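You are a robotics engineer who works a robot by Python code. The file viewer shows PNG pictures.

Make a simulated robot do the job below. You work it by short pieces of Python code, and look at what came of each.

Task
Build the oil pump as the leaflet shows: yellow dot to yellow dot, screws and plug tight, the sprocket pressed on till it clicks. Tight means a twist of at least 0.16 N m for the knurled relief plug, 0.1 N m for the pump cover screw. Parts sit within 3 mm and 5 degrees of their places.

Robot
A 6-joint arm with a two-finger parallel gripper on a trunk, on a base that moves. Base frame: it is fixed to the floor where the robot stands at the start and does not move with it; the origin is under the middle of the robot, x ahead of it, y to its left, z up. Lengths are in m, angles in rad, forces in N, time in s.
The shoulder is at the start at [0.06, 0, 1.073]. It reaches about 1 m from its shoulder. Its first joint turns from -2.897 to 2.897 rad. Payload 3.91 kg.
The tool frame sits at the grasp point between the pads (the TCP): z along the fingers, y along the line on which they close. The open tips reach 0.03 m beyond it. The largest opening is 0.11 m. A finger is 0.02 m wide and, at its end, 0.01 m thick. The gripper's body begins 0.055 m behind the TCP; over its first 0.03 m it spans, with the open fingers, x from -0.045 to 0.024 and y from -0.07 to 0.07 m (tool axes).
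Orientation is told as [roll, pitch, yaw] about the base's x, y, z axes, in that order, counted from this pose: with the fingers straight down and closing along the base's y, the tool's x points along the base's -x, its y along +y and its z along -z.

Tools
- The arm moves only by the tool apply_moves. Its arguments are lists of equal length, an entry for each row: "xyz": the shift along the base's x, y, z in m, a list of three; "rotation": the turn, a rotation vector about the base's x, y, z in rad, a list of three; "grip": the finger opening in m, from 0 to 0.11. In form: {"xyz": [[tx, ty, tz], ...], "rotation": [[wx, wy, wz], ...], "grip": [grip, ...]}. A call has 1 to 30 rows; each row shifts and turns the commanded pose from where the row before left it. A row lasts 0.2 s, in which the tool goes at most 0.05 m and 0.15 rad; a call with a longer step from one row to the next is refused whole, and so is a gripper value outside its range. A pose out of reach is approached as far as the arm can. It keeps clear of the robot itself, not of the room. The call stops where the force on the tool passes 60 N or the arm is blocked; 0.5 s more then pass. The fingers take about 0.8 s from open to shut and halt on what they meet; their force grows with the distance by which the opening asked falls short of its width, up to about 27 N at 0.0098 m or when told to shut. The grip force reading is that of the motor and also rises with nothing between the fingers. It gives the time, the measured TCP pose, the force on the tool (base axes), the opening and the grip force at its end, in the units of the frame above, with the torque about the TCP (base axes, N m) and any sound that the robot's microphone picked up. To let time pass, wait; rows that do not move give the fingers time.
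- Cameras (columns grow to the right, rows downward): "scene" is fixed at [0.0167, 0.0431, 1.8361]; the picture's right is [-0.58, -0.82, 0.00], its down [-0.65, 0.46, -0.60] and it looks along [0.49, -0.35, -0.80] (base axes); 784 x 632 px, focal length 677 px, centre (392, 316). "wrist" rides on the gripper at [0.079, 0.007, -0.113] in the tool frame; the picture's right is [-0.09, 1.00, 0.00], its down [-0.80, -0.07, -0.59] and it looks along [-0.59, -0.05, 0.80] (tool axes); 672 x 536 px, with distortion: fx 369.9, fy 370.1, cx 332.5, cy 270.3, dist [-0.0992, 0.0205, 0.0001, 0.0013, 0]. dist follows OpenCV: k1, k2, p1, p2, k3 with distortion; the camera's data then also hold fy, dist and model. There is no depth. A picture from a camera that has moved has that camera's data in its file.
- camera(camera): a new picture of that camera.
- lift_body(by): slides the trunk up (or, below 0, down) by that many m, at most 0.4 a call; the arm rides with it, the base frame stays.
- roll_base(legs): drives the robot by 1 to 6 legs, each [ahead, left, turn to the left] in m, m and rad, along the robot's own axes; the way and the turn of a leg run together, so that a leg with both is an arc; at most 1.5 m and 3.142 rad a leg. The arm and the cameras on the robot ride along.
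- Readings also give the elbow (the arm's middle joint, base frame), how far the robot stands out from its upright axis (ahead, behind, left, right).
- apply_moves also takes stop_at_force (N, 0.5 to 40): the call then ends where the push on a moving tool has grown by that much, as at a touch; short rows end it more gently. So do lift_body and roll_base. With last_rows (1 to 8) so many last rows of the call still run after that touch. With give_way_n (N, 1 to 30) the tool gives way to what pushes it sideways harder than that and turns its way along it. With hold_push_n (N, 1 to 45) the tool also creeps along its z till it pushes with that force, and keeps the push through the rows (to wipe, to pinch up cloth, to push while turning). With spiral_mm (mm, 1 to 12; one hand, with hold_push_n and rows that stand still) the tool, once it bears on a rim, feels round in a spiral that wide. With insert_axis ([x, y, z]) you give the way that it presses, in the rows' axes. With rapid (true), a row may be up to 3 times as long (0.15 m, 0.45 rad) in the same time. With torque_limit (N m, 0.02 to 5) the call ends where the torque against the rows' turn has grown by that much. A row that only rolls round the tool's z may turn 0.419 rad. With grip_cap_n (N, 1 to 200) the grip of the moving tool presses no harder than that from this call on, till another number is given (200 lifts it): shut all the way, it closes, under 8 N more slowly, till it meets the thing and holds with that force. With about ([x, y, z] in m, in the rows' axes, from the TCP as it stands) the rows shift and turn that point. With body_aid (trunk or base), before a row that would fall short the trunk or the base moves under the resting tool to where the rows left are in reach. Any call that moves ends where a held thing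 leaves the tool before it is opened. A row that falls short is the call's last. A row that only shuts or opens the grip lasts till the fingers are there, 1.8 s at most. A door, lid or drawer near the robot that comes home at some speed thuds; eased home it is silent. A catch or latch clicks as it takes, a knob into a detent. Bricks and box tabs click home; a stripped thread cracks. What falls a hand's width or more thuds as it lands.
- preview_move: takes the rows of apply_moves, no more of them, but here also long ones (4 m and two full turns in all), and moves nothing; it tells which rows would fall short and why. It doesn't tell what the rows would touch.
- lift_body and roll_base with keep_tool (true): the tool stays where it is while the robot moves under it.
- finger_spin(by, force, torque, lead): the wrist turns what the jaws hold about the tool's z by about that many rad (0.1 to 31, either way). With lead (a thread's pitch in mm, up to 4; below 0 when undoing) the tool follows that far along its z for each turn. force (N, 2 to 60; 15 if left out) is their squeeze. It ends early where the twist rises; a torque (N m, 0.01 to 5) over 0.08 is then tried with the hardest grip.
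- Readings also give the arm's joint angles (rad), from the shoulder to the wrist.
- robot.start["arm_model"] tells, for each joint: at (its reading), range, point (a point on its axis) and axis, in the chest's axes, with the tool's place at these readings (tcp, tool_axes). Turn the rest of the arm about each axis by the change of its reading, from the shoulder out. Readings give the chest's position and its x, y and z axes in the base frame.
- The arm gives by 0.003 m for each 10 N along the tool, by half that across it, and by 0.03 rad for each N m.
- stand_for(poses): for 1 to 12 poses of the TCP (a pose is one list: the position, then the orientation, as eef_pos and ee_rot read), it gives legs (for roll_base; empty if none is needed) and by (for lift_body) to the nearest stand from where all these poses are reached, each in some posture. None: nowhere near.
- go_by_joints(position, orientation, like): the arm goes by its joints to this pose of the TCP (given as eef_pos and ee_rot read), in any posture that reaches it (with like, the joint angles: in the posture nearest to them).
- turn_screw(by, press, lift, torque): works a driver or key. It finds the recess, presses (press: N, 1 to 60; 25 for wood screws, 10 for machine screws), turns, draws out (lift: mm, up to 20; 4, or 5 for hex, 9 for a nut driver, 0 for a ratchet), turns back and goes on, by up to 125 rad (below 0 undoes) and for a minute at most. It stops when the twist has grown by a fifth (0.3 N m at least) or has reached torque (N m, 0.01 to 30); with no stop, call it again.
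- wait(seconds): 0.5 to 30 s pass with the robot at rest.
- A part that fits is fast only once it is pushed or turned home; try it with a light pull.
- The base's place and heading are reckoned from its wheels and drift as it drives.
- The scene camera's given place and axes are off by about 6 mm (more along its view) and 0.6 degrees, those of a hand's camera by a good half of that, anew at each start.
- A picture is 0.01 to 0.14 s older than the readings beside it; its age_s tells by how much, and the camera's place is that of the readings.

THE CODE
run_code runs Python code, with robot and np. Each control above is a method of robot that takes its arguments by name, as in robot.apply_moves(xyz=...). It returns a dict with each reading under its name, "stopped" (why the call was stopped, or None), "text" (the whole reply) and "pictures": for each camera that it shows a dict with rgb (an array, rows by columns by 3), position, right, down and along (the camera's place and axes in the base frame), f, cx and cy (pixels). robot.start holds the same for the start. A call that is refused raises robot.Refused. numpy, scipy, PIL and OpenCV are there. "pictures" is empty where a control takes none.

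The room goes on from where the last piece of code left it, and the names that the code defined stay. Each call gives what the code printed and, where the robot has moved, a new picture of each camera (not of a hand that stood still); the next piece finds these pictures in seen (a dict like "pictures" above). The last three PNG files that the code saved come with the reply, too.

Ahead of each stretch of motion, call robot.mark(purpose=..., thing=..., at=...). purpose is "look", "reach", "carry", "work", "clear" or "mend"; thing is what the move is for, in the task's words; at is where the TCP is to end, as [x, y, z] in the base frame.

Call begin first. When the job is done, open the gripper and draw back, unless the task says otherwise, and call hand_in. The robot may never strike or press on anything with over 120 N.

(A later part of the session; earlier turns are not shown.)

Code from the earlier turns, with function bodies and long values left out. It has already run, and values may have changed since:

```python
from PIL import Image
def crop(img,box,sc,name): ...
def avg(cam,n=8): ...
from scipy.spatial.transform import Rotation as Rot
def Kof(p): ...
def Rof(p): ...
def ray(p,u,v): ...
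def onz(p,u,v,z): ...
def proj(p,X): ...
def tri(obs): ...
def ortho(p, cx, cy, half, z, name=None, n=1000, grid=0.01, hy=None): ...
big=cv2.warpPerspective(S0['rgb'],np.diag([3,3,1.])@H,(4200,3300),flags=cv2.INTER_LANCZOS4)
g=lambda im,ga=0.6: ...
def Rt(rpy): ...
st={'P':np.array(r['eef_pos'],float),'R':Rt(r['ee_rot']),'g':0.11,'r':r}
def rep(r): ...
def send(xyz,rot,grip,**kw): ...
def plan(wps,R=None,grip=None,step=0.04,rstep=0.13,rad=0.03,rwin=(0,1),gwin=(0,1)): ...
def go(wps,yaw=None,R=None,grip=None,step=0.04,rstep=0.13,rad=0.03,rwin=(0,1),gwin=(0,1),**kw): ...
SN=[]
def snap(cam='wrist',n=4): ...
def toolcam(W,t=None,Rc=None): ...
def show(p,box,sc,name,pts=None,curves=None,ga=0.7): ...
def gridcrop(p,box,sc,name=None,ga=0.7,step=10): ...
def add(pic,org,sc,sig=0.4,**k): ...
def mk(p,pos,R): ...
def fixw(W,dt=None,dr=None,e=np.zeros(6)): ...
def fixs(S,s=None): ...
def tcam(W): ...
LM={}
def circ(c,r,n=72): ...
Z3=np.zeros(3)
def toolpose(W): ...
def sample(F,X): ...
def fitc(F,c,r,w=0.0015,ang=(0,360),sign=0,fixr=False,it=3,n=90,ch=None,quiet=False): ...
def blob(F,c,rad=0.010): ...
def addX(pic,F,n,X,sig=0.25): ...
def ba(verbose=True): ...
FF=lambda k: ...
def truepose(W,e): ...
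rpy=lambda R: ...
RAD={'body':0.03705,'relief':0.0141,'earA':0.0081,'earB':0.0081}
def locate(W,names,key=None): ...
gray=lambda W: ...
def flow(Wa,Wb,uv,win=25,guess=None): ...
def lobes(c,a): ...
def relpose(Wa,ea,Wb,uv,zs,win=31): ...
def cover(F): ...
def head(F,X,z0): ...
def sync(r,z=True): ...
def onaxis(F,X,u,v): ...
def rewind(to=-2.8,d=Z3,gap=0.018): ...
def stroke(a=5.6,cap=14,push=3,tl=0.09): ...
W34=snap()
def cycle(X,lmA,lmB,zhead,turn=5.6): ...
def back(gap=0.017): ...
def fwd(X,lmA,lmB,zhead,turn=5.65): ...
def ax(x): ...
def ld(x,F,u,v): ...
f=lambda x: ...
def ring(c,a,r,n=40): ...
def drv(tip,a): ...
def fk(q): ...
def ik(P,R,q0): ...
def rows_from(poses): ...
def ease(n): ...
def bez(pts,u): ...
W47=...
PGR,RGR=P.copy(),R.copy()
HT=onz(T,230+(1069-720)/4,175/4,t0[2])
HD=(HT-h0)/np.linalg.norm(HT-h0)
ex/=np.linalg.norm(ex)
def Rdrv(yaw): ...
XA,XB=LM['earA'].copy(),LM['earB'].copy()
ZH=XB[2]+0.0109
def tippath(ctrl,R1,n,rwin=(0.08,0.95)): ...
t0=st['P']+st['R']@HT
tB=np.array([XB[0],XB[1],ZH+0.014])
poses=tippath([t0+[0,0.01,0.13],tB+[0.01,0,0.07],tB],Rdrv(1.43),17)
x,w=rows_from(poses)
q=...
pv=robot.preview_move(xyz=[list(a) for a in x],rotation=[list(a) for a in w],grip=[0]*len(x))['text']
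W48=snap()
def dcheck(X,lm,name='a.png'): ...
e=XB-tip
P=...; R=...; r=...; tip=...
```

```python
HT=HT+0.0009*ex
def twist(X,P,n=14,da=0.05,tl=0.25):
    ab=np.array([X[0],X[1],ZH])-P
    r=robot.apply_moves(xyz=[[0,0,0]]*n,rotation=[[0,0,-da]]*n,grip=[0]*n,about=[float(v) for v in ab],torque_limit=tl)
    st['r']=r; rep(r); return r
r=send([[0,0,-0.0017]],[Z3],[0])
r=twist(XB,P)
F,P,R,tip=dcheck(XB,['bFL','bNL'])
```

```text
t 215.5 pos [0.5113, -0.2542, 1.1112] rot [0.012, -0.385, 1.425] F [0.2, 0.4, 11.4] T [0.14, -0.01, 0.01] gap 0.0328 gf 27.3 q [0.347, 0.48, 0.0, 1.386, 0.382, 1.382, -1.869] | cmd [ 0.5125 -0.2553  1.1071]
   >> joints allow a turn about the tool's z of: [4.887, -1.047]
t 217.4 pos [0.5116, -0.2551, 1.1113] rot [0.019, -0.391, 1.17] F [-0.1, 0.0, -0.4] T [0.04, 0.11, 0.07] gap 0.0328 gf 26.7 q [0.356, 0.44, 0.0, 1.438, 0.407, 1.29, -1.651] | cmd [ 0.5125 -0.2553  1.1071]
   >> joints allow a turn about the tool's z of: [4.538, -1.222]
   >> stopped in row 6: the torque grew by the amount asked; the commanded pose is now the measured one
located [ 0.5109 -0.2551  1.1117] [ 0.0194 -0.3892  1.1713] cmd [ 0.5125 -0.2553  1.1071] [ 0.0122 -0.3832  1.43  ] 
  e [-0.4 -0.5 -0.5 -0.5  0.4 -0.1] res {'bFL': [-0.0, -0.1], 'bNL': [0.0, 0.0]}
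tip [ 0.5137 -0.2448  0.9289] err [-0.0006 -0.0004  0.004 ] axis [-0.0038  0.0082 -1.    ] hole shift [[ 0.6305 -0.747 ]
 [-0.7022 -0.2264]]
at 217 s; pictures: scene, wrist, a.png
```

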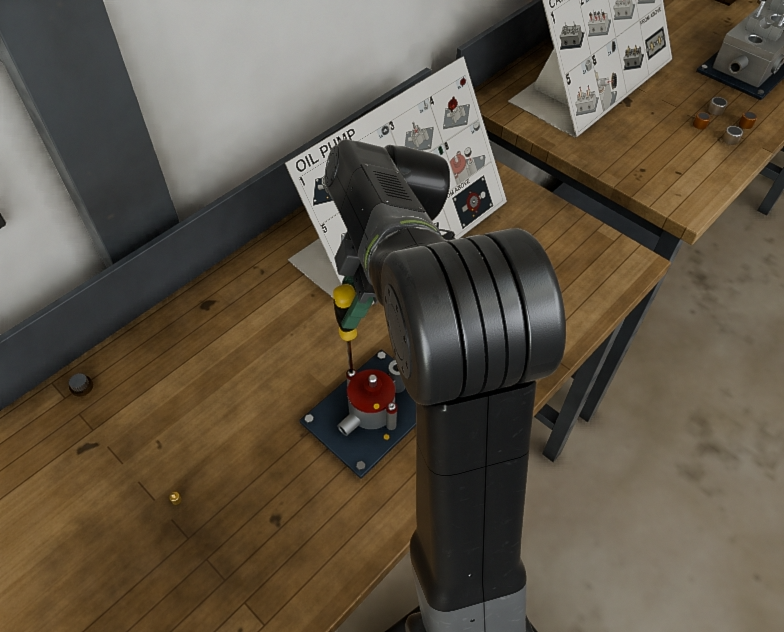

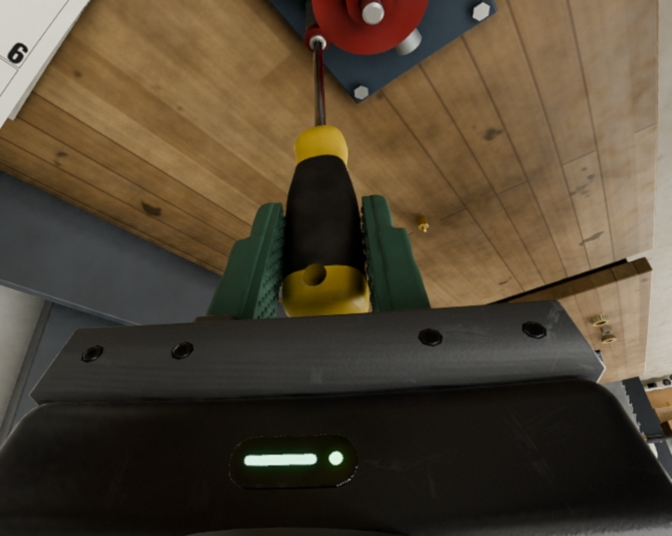

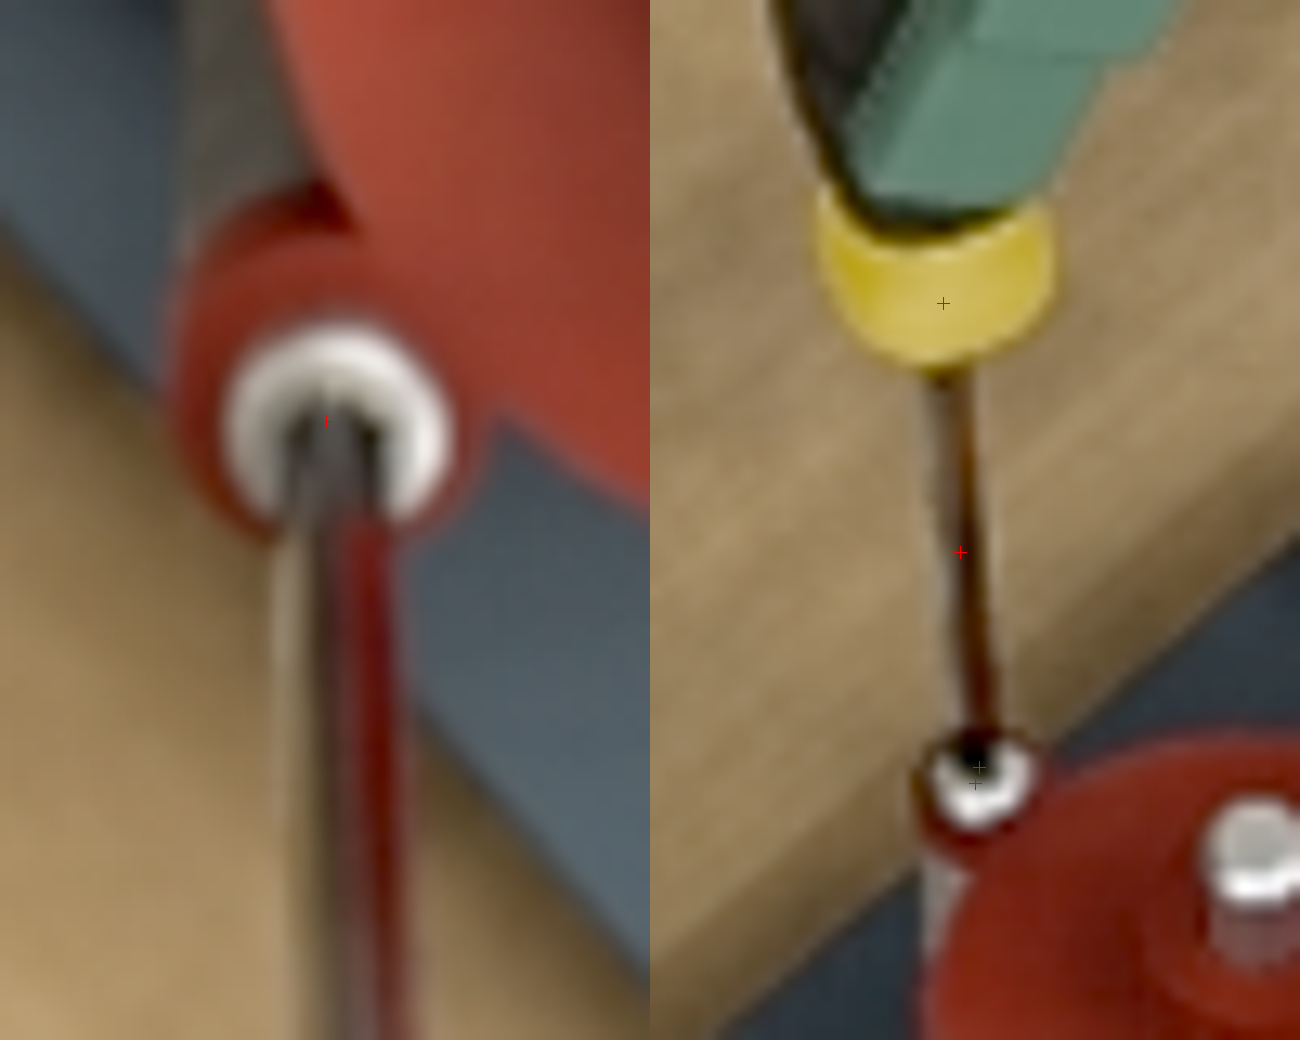

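```python
st['P']=(P+np.array(r['eef_pos']))/2; st['R']=R.copy()
t0=st['P']+st['R']@HT; tA=np.array([XA[0],XA[1],ZH+0.004])
poses=tippath([t0+[0,0,0.045],t0+[0,0,0.055],tA+[0,0,0.05],tA+[0,0,0.04],tA],Rdrv(1.365),10,(0.15,0.85))
x,w=rows_from(poses); print(np.array([p+Rr@HT for p,Rr in poses]))
robot.mark(purpose='carry',thing='screwdriver',at=list(poses[-1][0]))
r=send(x,w,[0]*len(x))
F,P,R,tip=dcheck(XA,['bFL','bNL','cd','hB'])
Image.fromarray(np.hstack([ortho(dict(F_,rgb=g(F_['rgb'],1)),XB[0],XB[1],0.007,ZH,n=600,grid=0.005) for F_ in (fixw(SN[-5],e=SN[-5]['e']),F)])).save('b.png')
```

```text
[[ 0.5138 -0.2449  0.9411]
 [ 0.5111 -0.2454  0.9572]
 [ 0.5016 -0.2472  0.9698]
 [ 0.4857 -0.2503  0.9768]
 [ 0.4664 -0.2541  0.979 ]
 [ 0.4481 -0.2577  0.9765]
 [ 0.4348 -0.2603  0.969 ]
 [ 0.4289 -0.2614  0.957 ]
 [ 0.4277 -0.2617  0.9449]
 [ 0.4276 -0.2617  0.9369]]
t 220.0 pos [0.424, -0.2703, 1.1204] rot [0.006, -0.382, 1.361] F [-0.5, 0.2, 0.0] T [0.01, -0.02, -0.01] gap 0.0328 gf 27.0 q [0.459, 0.318, 0.0, 1.583, 0.375, 1.361, -1.923] | cmd [ 0.4259 -0.2709  1.1198]
   >> joints allow a turn about the tool's z of: [4.887, -1.047]
located [ 0.4242 -0.2705  1.1211] [ 0.0056 -0.3816  1.3618] cmd [ 0.4259 -0.2709  1.1198] [ 0.0122 -0.3832  1.365 ] 
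  e [ 0.3 -1.   1.3  0.5 -0.8 -0.4] res {'bFL': [0.1, 0.0], 'bNL': [-0.1, 0.2], 'cd': [0.2, -0.4], 'hB': [-0.3, 0.2]}
tip [ 0.4271 -0.2617  0.9382] err [ 0.0005  0.0001 -0.0053] axis [ 0.0056 -0.0028 -1.    ] hole shift [[ 0.0064  0.0587]
 [ 1.7236 -0.7113]]
at 220 s; pictures: scene, wrist, a.png, b.png
```

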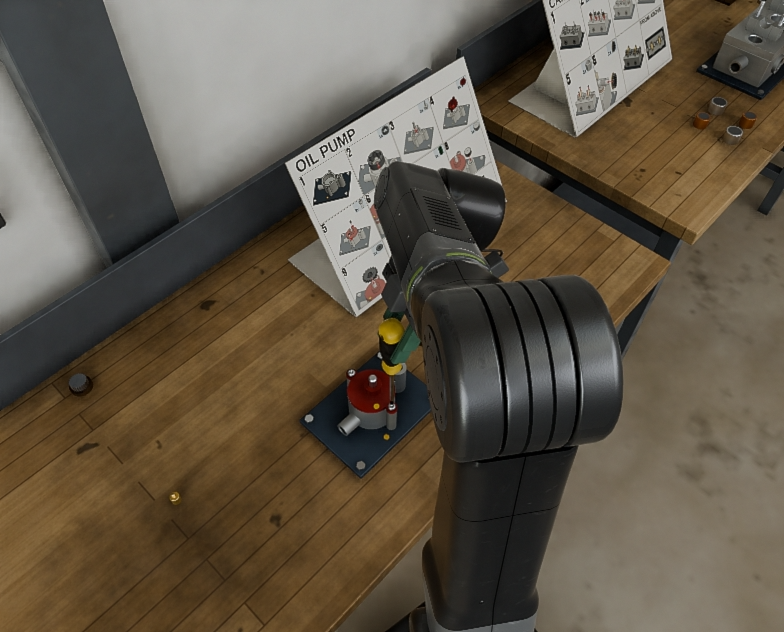

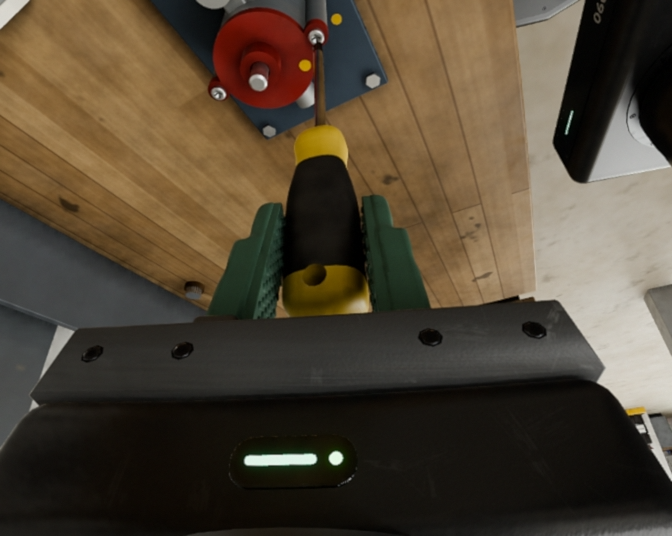

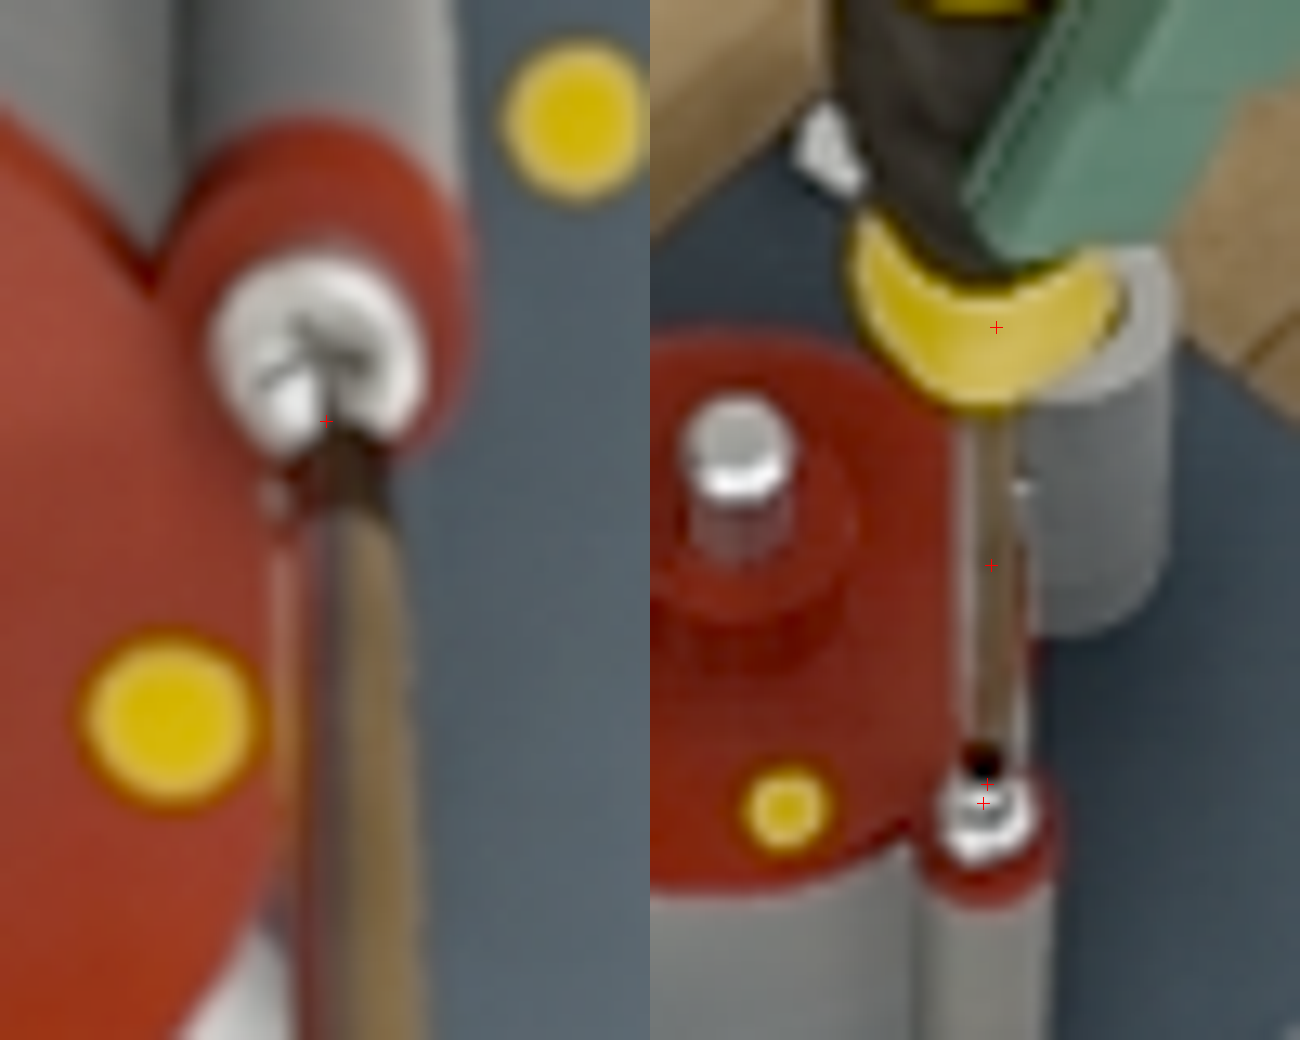

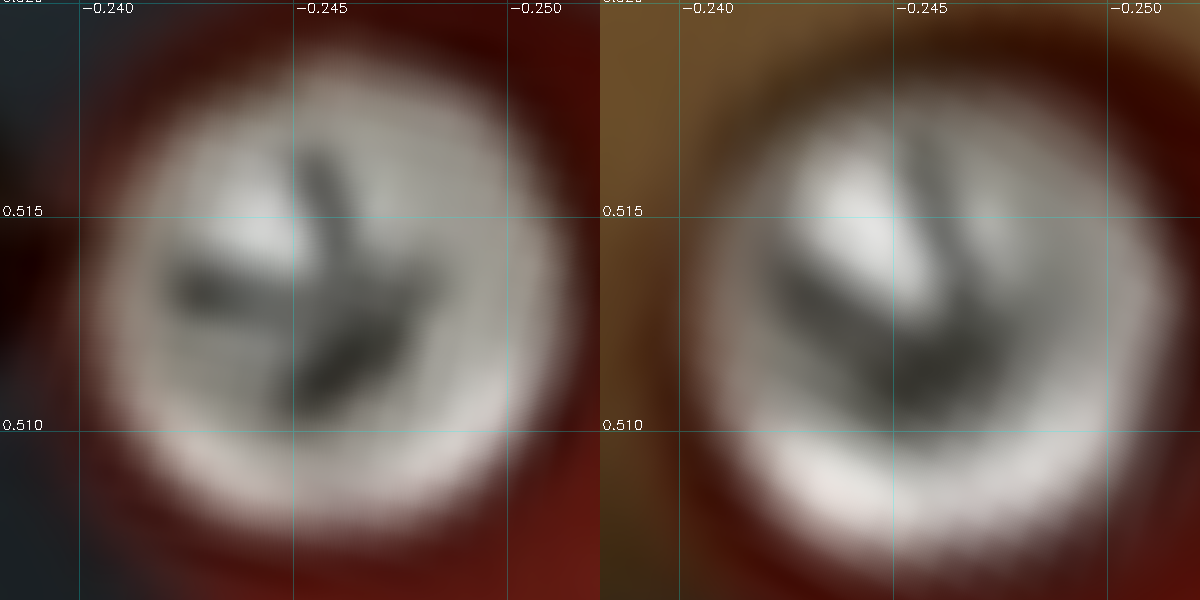

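```python
robot.mark(purpose='work',thing='pump cover screw',at=list(st['P']-[0,0,0.009]))
FA0=F
r=send([[0.0004,0,-0.002],[0,0,-0.002]]+[[0,0,-0.0015]]*5,[Z3]*7,[0]*7,stop_at_force=8)
F,P,R,tip=dcheck(XA,['bFL','bNL','cd','hB'],'a.png')
if ZH-tip[2]>0.0028 and np.linalg.norm((XA-tip)[:2])<0.0015:
    r=send([[0,0,-max(0.0003,(11-r['contact_force'][2])*0.00027)]],[Z3],[0])
    r=twist(XA,P,tl=0.27)
    F,P,R,tip=dcheck(XA,['bFL','bNL','cd','hB'],'b.png')
```

```text
t 222.0 pos [0.4262, -0.2705, 1.1113] rot [0.012, -0.385, 1.36] F [0.5, 0.3, 1.7] T [0.12, 0.1, 0.01] gap 0.0328 gf 27.1 q [0.461, 0.335, 0.0, 1.588, 0.38, 1.346, -1.934] | cmd [ 0.4263 -0.2709  1.1083]
   >> joints allow a turn about the tool's z of: [4.887, -1.047]
   >> stopped in row 7: the force on the tool changed by as much as was asked; the commanded pose now lies on the row's line, as far along as the tool got
located [ 0.4261 -0.2709  1.1117] [ 0.0099 -0.3854  1.3614] cmd [ 0.4263 -0.2709  1.1083] [ 0.0122 -0.3832  1.365 ] 
  e [ 0.  -0.1  0.1 -0.3 -1.9  0.1] res {'bFL': [-0.3, -0.0], 'bNL': [-0.0, 0.1], 'cd': [0.1, -0.7], 'hB': [0.1, 0.6]}
tip [ 0.4284 -0.2613  0.9288] err [-0.0008 -0.0004  0.0041] axis [ 0.0025  0.0017 -1.    ] hole shift [[-0.1176  0.1018]
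 [ 1.2909 -0.6337]]
t 222.4 pos [0.4266, -0.2703, 1.1113] rot [0.014, -0.384, 1.359] F [-1.4, 0.3, 7.8] T [0.17, 0.16, -0.04] gap 0.0328 gf 27.0 q [0.459, 0.337, 0.0, 1.587, 0.379, 1.346, -1.93] | cmd [ 0.4263 -0.2709  1.1058]
   >> joints allow a turn about the tool's z of: [4.887, -1.047]
t 226.2 pos [0.4201, -0.269, 1.1113] rot [-0.001, -0.396, 0.924] F [-0.2, 0.4, 1.7] T [0.04, 0.0, 0.04] gap 0.0328 gf 27.2 q [0.475, 0.25, 0.0, 1.689, 0.422, 1.166, -1.56] | cmd [ 0.4263 -0.2709  1.1058]
   >> joints allow a turn about the tool's z of: [4.538, -1.396]
   >> stopped in row 10: the torque grew by the amount asked; the commanded pose is now the measured one
located [ 0.419  -0.2706  1.1129] [-0.0027 -0.397   0.9234] cmd [ 0.4263 -0.2709  1.1058] [ 0.0122 -0.3832  1.365 ] 
  e [-0.9 -1.2  0.9  0.5 -3.  -2.1] res {'bFL': [-7.4, 2.8], 'bNL': [0.1, -0.1], 'cd': [0.2, -0.6], 'hB': [0.1, 0.1]}
tip [ 0.4281 -0.2625  0.9301] err [-0.0005  0.0008  0.0028] axis [ 0.0193  0.0027 -0.9998] hole shift [[ 1.0447 -1.3493]
 [-1.3111 -0.1044]]
at 226 s; pictures: scene, wrist, a.png, b.png
```

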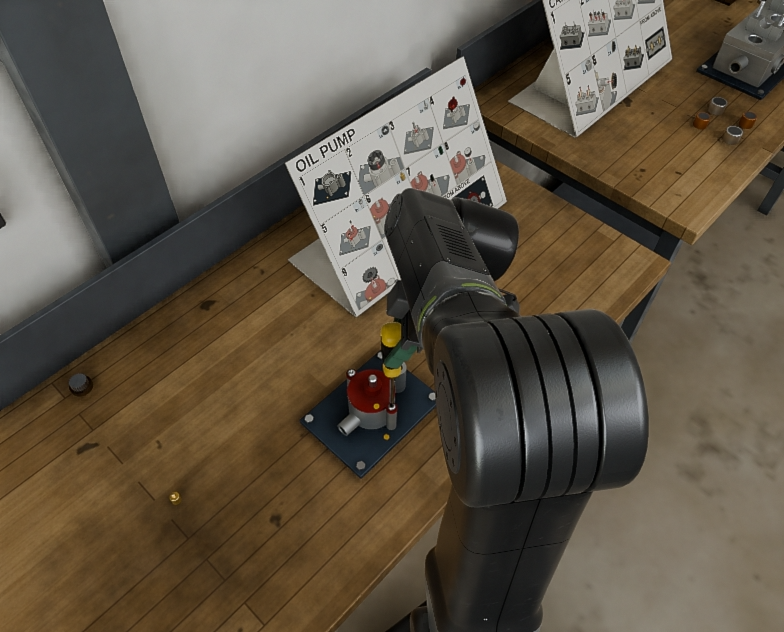

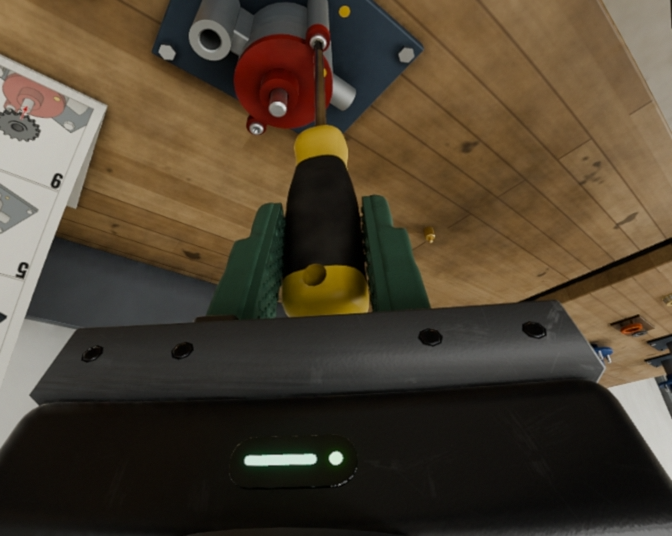

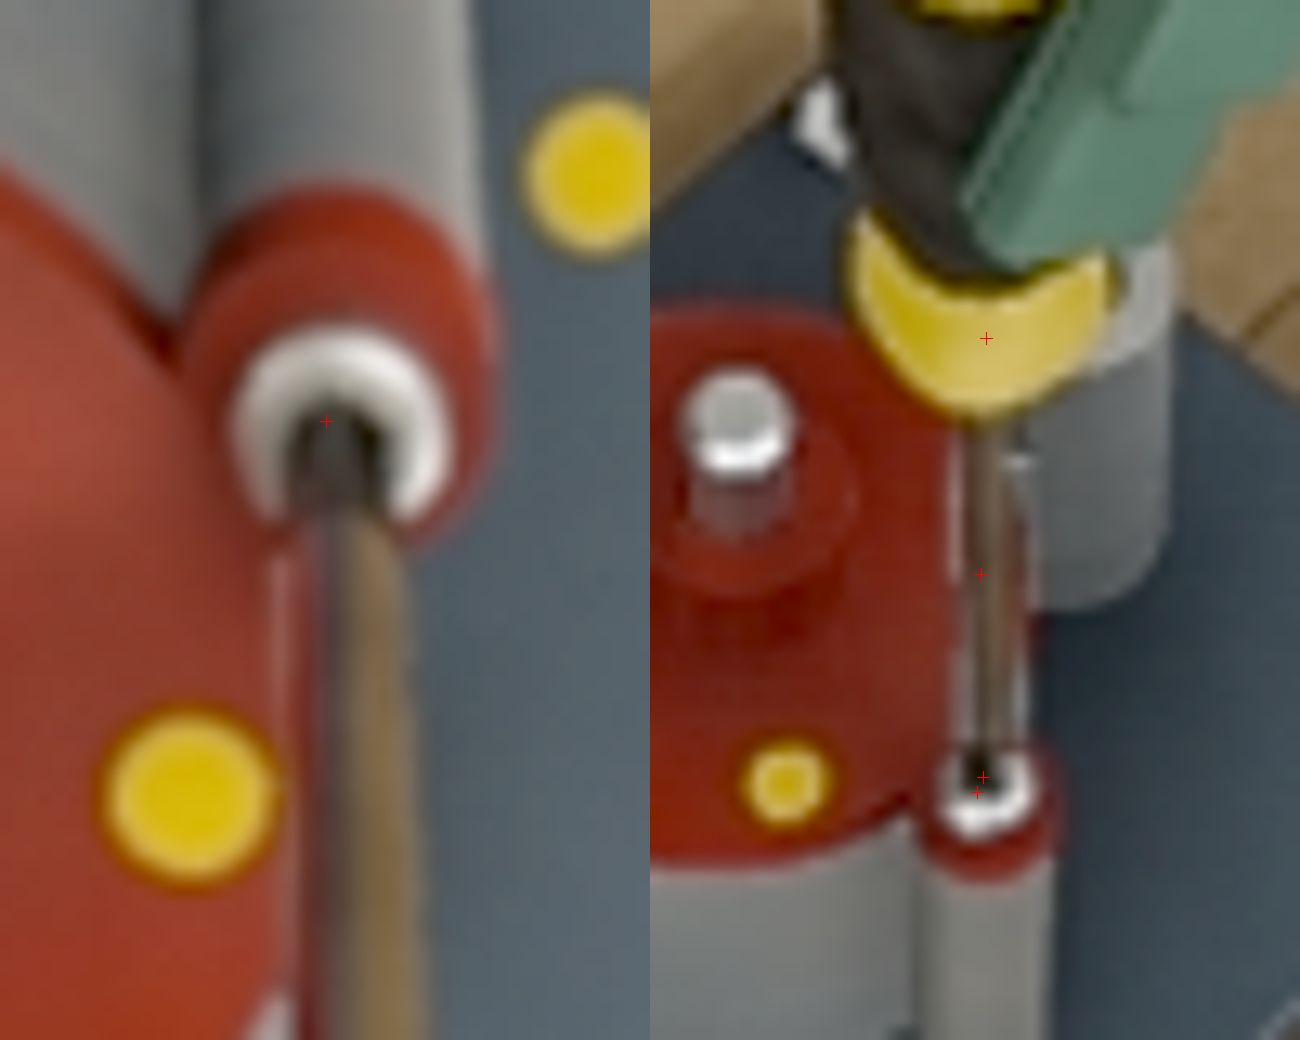

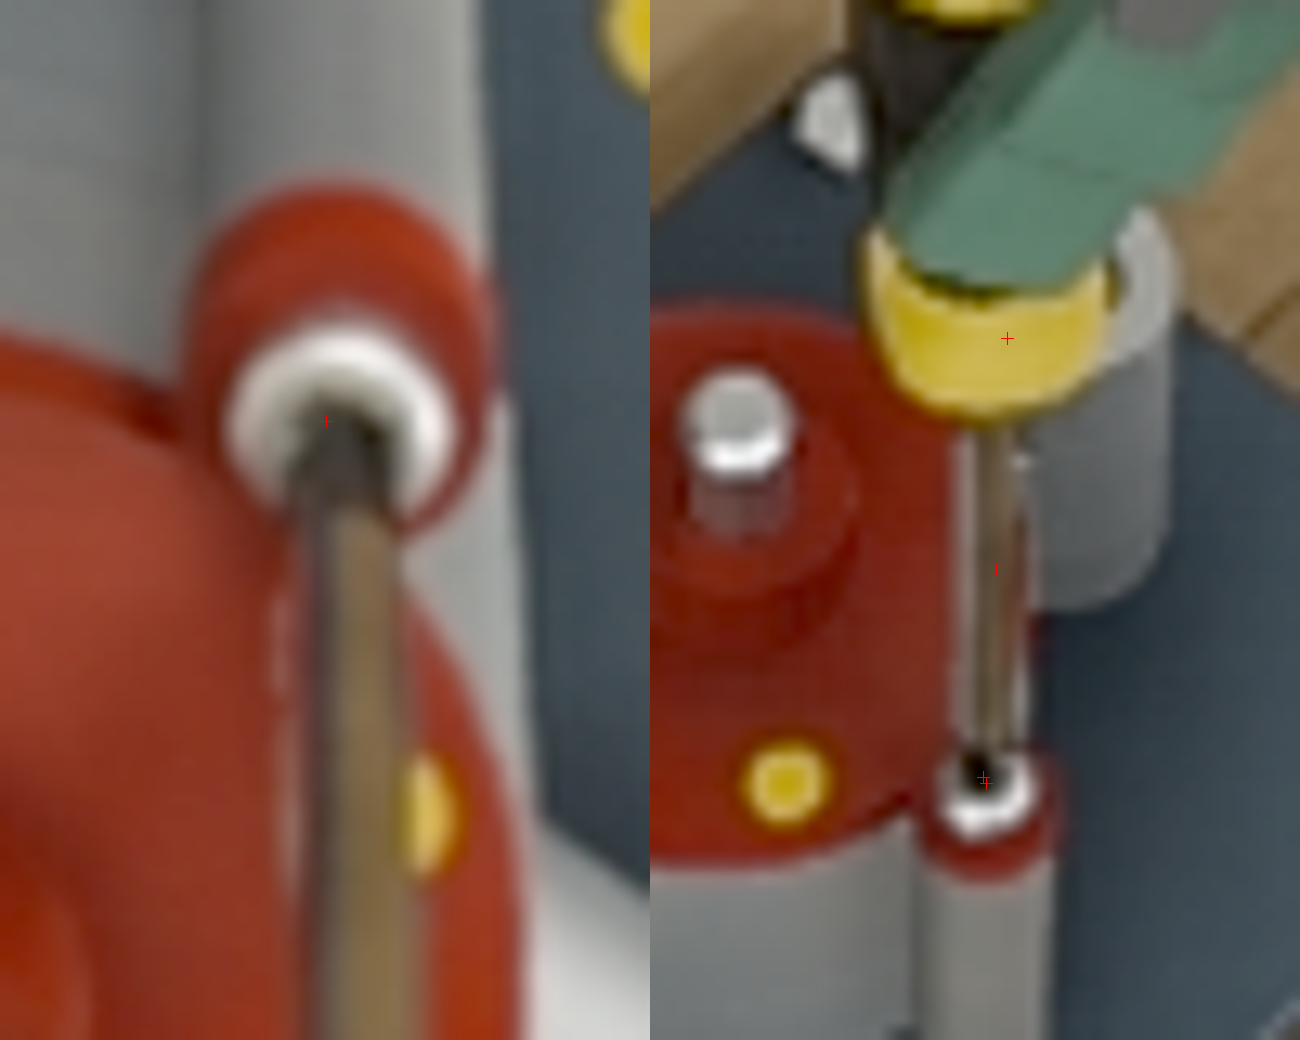

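```python
P,R=toolpose(SN[-1]); st['P']=P.copy(); st['R']=R.copy()
t0=st['P']+st['R']@HT; t1=PGR+[0,0,0.008]+RGR@HT
poses=tippath([t0+[0,0,0.08],t0+[0,0,0.10],t1+[-0.1,0.01,0.13],t1+[0,0.005,0.09],t1],RGR,20,(0.1,0.92))
x,w=rows_from(poses); print(max(map(np.linalg.norm,x)),max(map(np.linalg.norm,w)))
q=np.array(r['joint angles'])
for p,Rr in poses: q=ik(p,Rr,q); print(p+Rr@HT,p,np.round(q,2))
pv=robot.preview_move(xyz=[list(a) for a in x],rotation=[list(a) for a in w],grip=[0]*len(x))['text']; print(pv)
assert pv.startswith('every row')
tp=np.array([p+Rr@HT for p,Rr in poses]); assert tp[(tp[:,0]>0.445)&(tp[:,0]<0.52),2].min()>0.975
robot.mark(purpose='carry',thing='screwdriver',at=list(PGR))
r=send(x,w,[0]*len(x))
W=snap(); P,R=toolpose(W); print(P-PGR,P+R@HT,Rot.from_matrix(RGR@R.T).as_rotvec())
```

```text
0.03556372621335856 0.11687636957591527
[ 0.4285 -0.2614  0.9398] [ 0.42   -0.2694  1.1225] [ 0.48  0.23  0.    1.67  0.42  1.2  -1.55]
[ 0.4292 -0.2613  0.9556] [ 0.4207 -0.2694  1.1384] [ 0.48  0.22 -0.    1.64  0.41  1.24 -1.53]
[ 0.4321 -0.2613  0.9711] [ 0.4252 -0.2596  1.1541] [ 0.42  0.19 -0.    1.63  0.35  1.25 -1.48]
[ 0.4382 -0.2613  0.9834] [ 0.4337 -0.241   1.1654] [ 0.3   0.16  0.    1.63  0.24  1.23 -1.39]
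[ 0.4481 -0.2612  0.9927] [ 0.4451 -0.2224  1.1716] [ 0.19  0.15 -0.    1.63  0.12  1.21 -1.3 ]
[ 0.4621 -0.2612  0.999 ] [ 0.4595 -0.2042  1.1731] [ 0.08  0.16  0.    1.63  0.    1.2  -1.21]
[ 0.4801 -0.2612  1.0027] [ 0.477  -0.1867  1.17  ] [-0.03  0.2   0.    1.63 -0.12  1.18 -1.13]
[ 0.5017 -0.2612  1.0038] [ 0.497  -0.17    1.1626] [-0.11  0.25  0.    1.62 -0.23  1.17 -1.06]
[ 0.5264 -0.2613  1.0025] [ 0.519  -0.1545  1.1512] [-0.18  0.32  0.    1.61 -0.34  1.17 -1.  ]
[ 0.5532 -0.2614  0.999 ] [ 0.5424 -0.1404  1.136 ] [-0.24  0.39 -0.    1.59 -0.45  1.16 -0.95]
[ 0.5814 -0.2617  0.9933] [ 0.566  -0.1278  1.1173] [-0.29  0.48  0.    1.57 -0.56  1.16 -0.91]
[ 0.6097 -0.2622  0.9855] [ 0.5891 -0.1171  1.0954] [-0.32  0.57  0.    1.55 -0.67  1.16 -0.87]
[ 0.6372 -0.2628  0.9757] [ 0.6105 -0.1083  1.0704] [-0.34  0.67 -0.    1.53 -0.78  1.16 -0.83]
[ 0.6627 -0.2635  0.9638] [ 0.6292 -0.1017  1.0427] [-0.36  0.76  0.    1.51 -0.89  1.16 -0.78]
[ 0.6852 -0.2644  0.9499] [ 0.6444 -0.0972  1.0124] [-0.37  0.86  0.    1.5  -1.    1.17 -0.74]
[ 0.7037 -0.2655  0.9339] [ 0.655  -0.095   0.9796] [-0.38  0.95 -0.    1.49 -1.11  1.18 -0.69]
[ 0.7174 -0.2667  0.9156] [ 0.6604 -0.0951  0.9445] [-0.38  1.05  0.    1.49 -1.23  1.2  -0.63]
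[ 0.7251 -0.2679  0.897 ] [ 0.6644 -0.0964  0.9185] [-0.37  1.11 -0.    1.48 -1.29  1.21 -0.59]
[ 0.7277 -0.2688  0.8823] [ 0.667  -0.0973  0.9038] [-0.37  1.14 -0.    1.47 -1.3   1.21 -0.57]
[ 0.7281 -0.2692  0.8738] [ 0.6673 -0.0978  0.8953] [-0.37  1.16 -0.    1.46 -1.3   1.2  -0.56]
every row is in reach
t 231.1 pos [0.6659, -0.0988, 0.895] rot [-0.013, 1.125, 1.892] F [-0.6, -0.7, -0.6] T [0.06, 0.01, -0.04] gap 0.0328 gf 27.0 q [-0.368, 1.157, 0.0, 1.47, -1.312, 1.203, -0.55] | cmd [ 0.6673 -0.0978  0.8953]
   >> joints allow a turn about the tool's z of: [3.491, -2.443]
[-0.0005 -0.0008  0.0079] [ 0.7279 -0.27    0.8744] [ 0.0021  0.0061 -0.0017]
at 231 s; pictures: scene, wrist
```

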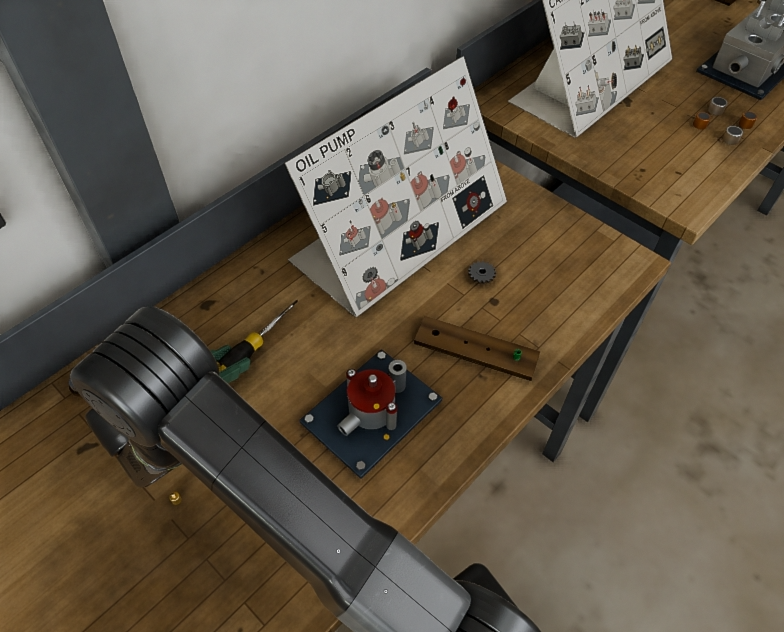

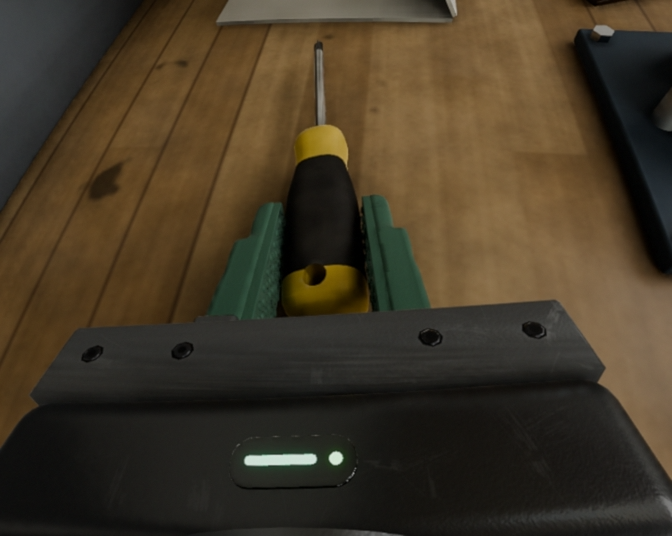

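```python
r=send([[0.0004,0.0006,-0.004],[0,0,-0.003],[0,0,-0.0015],[0,0,-0.001]],[[0.001,0.003,0],Z3,Z3,Z3],[0]*4,stop_at_force=3)
robot.mark(purpose='clear',thing='screwdriver',at=list(PGR+[0,0.01,0.04]))
r=send([Z3],[Z3],[0.046])
W49=snap(); S3=snap('scene',6)
F34=fixw(W34,e=W34['e'])
Image.fromarray(np.hstack([gridcrop(W34,(5,330,50,375),15),gridcrop(S3,(163,486,187,510),28.125)])).save('a.png')
Image.fromarray(g(big[1290:2250,1080:4100])).resize((1500,477)).save('b.png')
```

```text
t 232.6 pos [0.6686, -0.0969, 0.8865] rot [0.006, 1.13, 1.909] F [0.2, -0.1, -1.0] T [0.05, 0.02, -0.01] gap 0.0328 gf 27.1 q [-0.37, 1.178, 0.0, 1.454, -1.312, 1.206, -0.55] | cmd [ 0.6677 -0.0972  0.8858]
   >> joints allow a turn about the tool's z of: [3.491, -2.443]
   >> stopped in row 4: the force on the tool changed by as much as was asked; the commanded pose now lies on the row's line, as far along as the tool got
t 233.3 pos [0.6686, -0.0968, 0.8858] rot [0.011, 1.129, 1.911] F [0.1, 0.7, -0.2] T [-0.01, 0.01, 0.01] gap 0.0458 gf 0.1 q [-0.37, 1.176, 0.0, 1.457, -1.312, 1.206, -0.55] | cmd [ 0.6677 -0.0972  0.8858]
   >> mean force: [0.34, -0.07, -0.14]
   >> joints allow a turn about the tool's z of: [3.491, -2.443]
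at 233 s; pictures: scene, wrist, a.png, b.png
```

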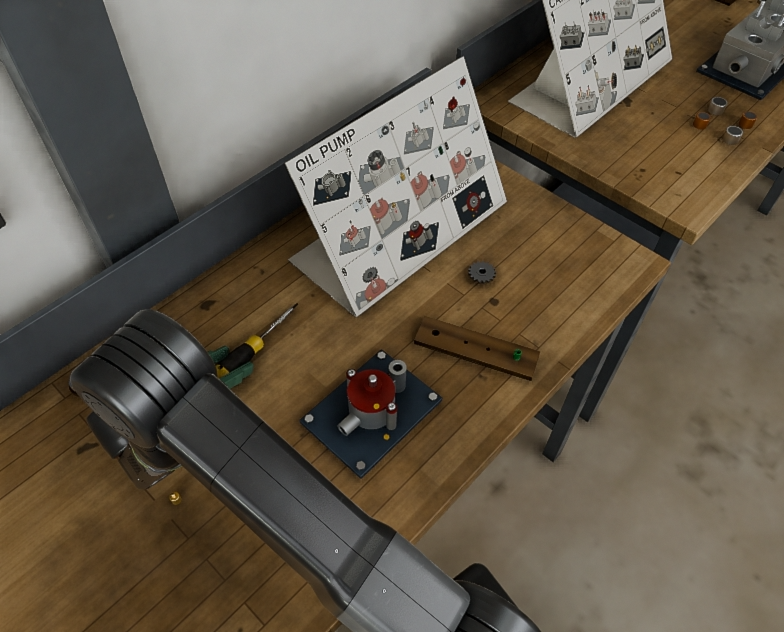

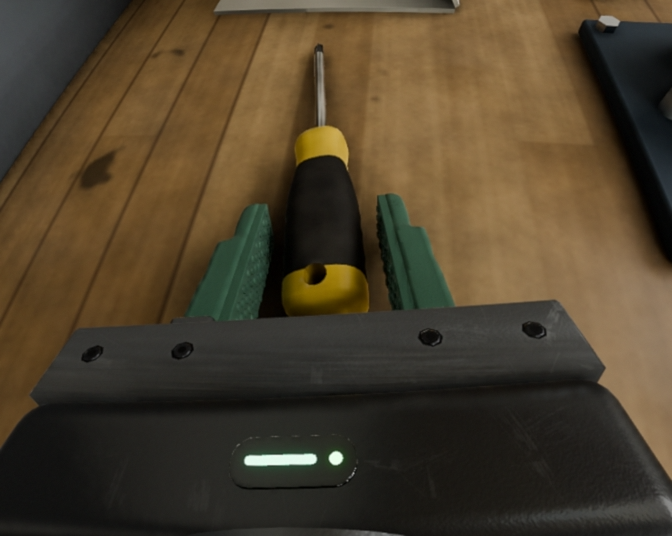

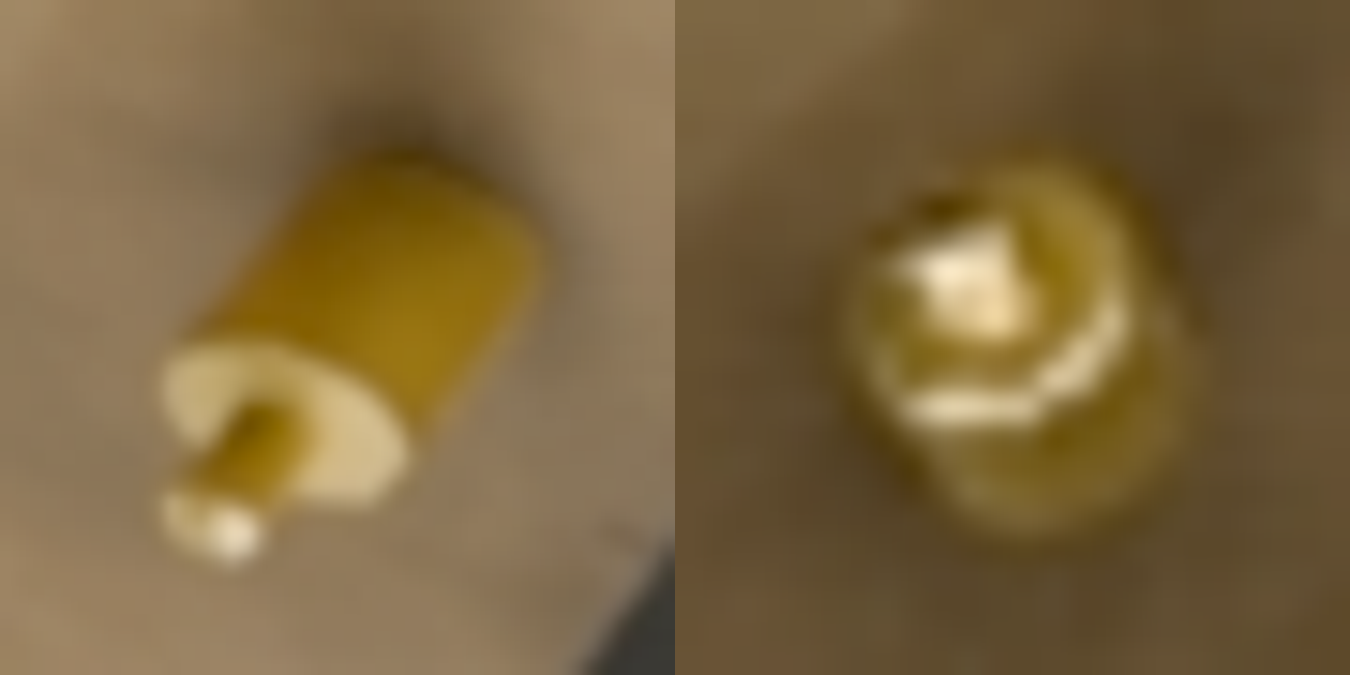

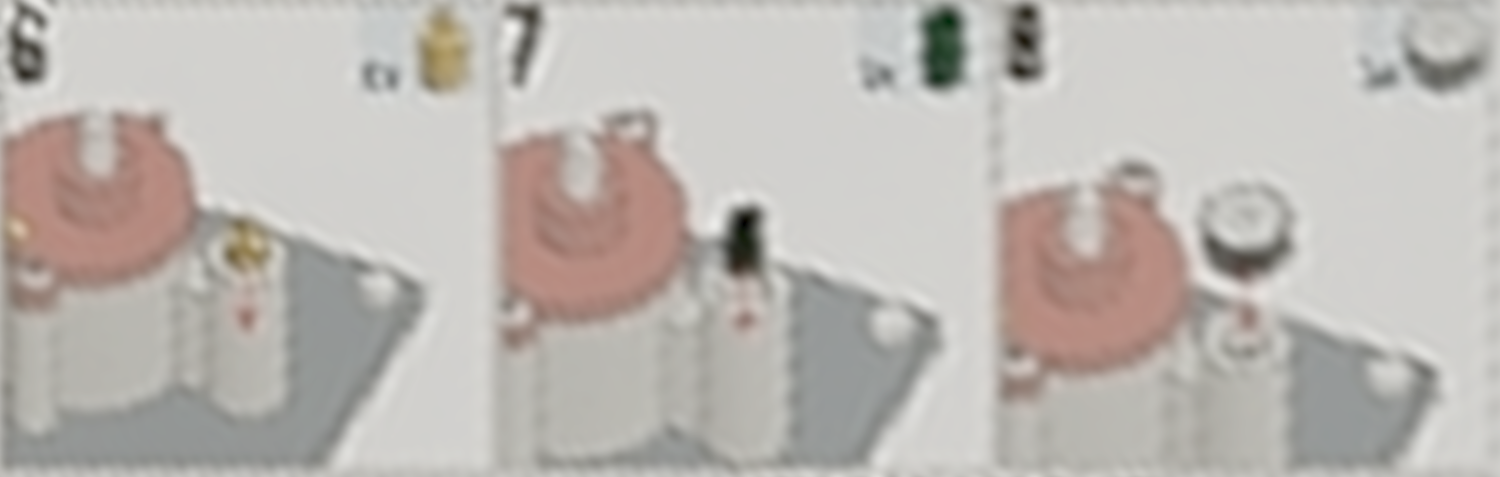

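```python
PL,res_=tri([(F34,5+285/15,330+422/15),(fixs(S3),163+315/28.125,486+288/28.125)]); print(PL,res_)
onaxis(F34,PL,5+210/15,330+525/15)
assert np.linalg.norm(PL-[0.515,0.066,0.878])<0.012
P,R=toolpose(W49); st['P']=P.copy(); st['R']=R.copy()
def tcppath(ctrl,R1,n,rwin=(0.08,0.95)):
    w=Rot.from_matrix(R1@st['R'].T).as_rotvec()
    return [(bez([st['P']]+ctrl,u),Rot.from_rotvec(w*np.clip((u-rwin[0])/(rwin[1]-rwin[0]),0,1)).as_matrix()@st['R']) for u in ease(n)]
E=np.array([PL[0],PL[1],PL[2]+0.040])
poses=tcppath([P+[-0.005,0.015,0.08],E+[0,0,0.06],E],Rt([0,0,1.45]),13,(0.1,0.95))
x,w=rows_from(poses); print(max(map(np.linalg.norm,x)),max(map(np.linalg.norm,w))); print(np.array([p for p,_ in poses]))
robot.mark(purpose='reach',thing='relief plunger',at=list(E-[0,0,0.016]))
r=send(x,w,[0.046]*5+list(np.linspace(0.043,0.028,5))+[0.028]*3)
W50=snap(); P,R=toolpose(W50); print(P,rpy(R)); F50=fixw(W50)
show(F50,(260,150,390,260),9,'a.png',curves=[circ(PL,0.0065,36),circ([PL[0],PL[1],0.8605],0.0065,36)])
```

```text
[0.516  0.0685 0.8756] [0.0001 0.0001]
on axis z 0.8831 side [-0.0003 -0.    ]
0.029148005968981885 0.12629342253381212
[[ 0.6668 -0.094   0.8966]
 [ 0.6609 -0.086   0.9121]
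 [ 0.6492 -0.0723  0.9272]
 [ 0.6336 -0.0549  0.939 ]
 [ 0.6154 -0.0352  0.9475]
 [ 0.5958 -0.0143  0.9526]
 [ 0.5759  0.0066  0.9545]
 [ 0.557   0.0262  0.953 ]
 [ 0.5404  0.0434  0.9482]
 [ 0.5272  0.057   0.9401]
 [ 0.5193  0.0651  0.93  ]
 [ 0.5164  0.0681  0.921 ]
 [ 0.516   0.0685  0.9156]]
t 236.3 pos [0.5148, 0.0683, 0.916] rot [-0.004, -0.003, 1.446] F [-0.8, 0.3, -0.2] T [-0.02, 0.0, 0.01] gap 0.0278 gf 0.1 q [-0.524, 0.763, 0.0, 1.627, 0.002, 0.747, -0.927] | cmd [0.516  0.0685 0.9156]
   >> joints allow a turn about the tool's z of: [3.84, -2.094]
[0.5155 0.0688 0.9161] [-0.0029 -0.0033  1.4473]
at 236 s; pictures: scene, wrist, a.png
```

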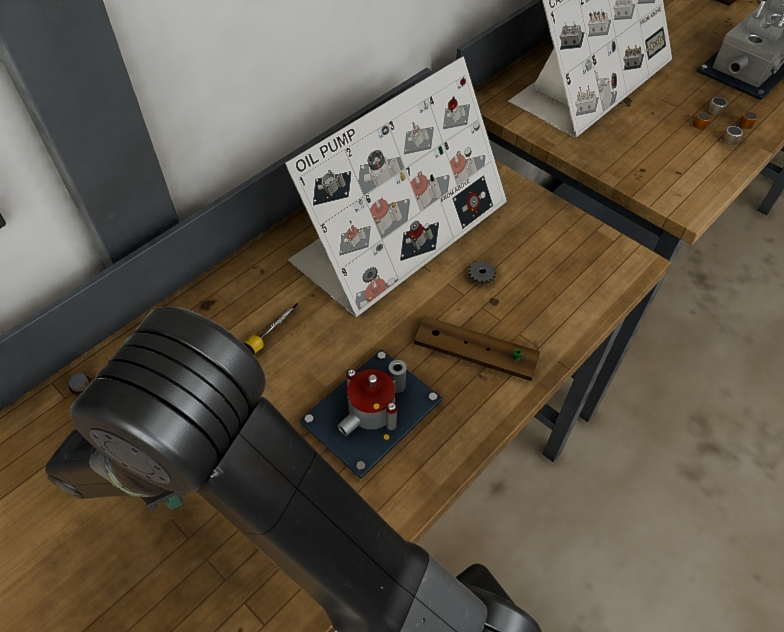

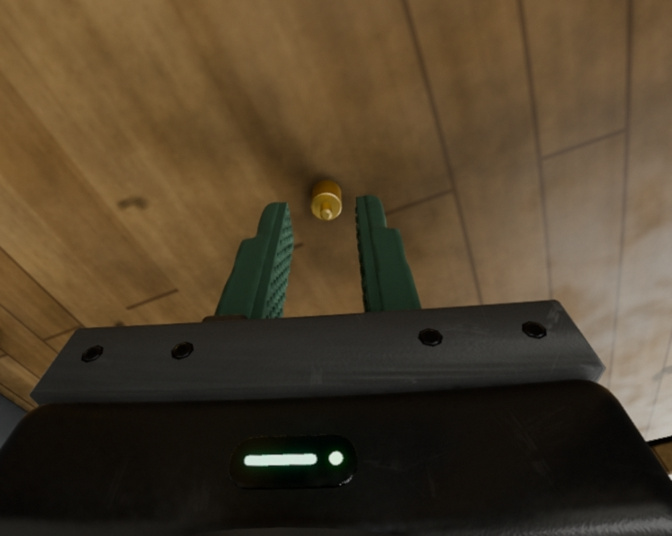

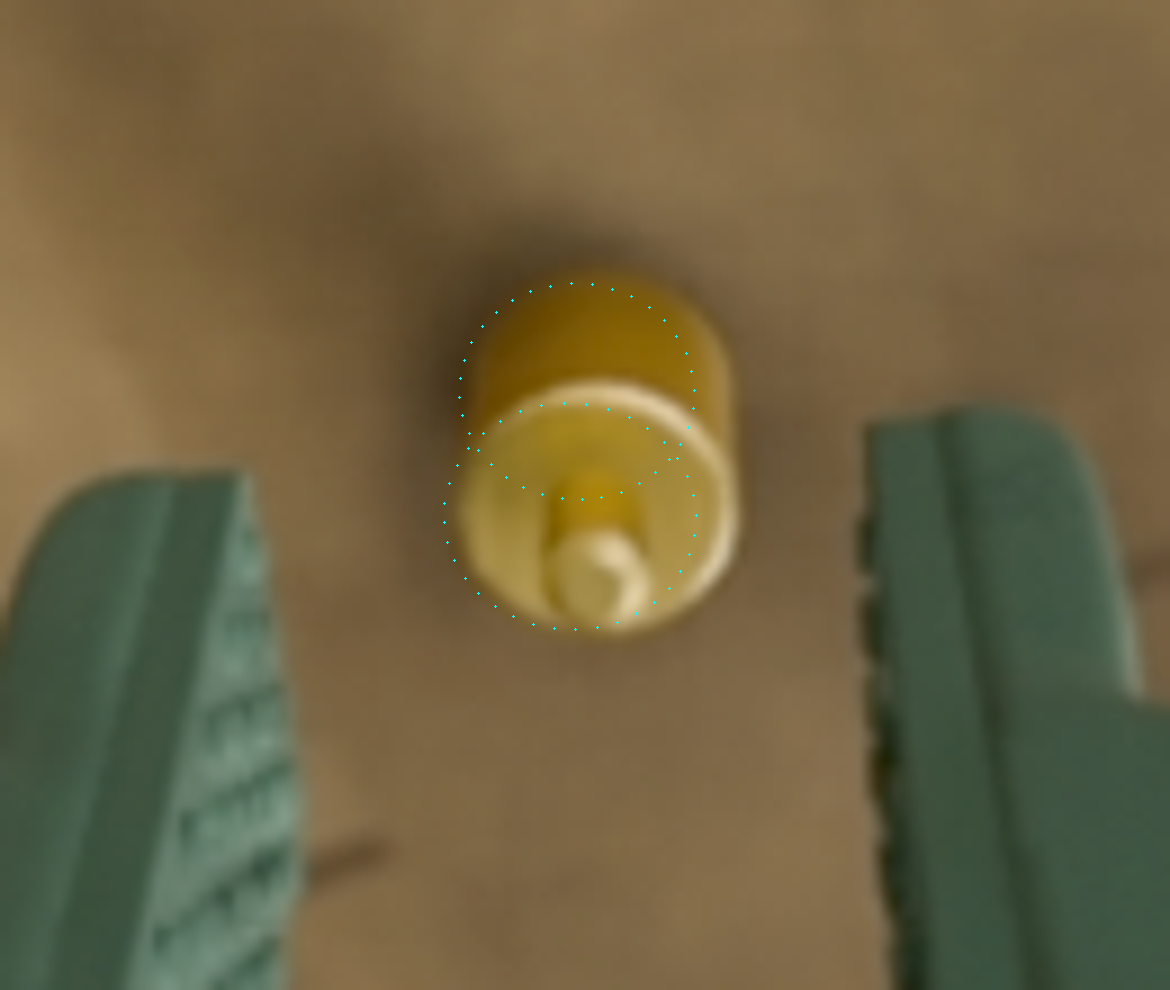

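```python
W51=snap(); F51=fixw(W51)
c,r=fitc(F51,[0.5145,0.0682,0.8756],0.0071)
show(F51,(220,130,440,330),4,'a.png',pts=[c],curves=[circ(c,r)])
S=snap('scene'); Image.fromarray(S['rgb']).save('b.png')
Image.fromarray(W51['rgb']).save('c.png')
```

```text
  circle [0.5144 0.0683 0.8756] r 0.0071 inl 85 / 90
at 236 s; pictures: a.png, b.png, c.png
```

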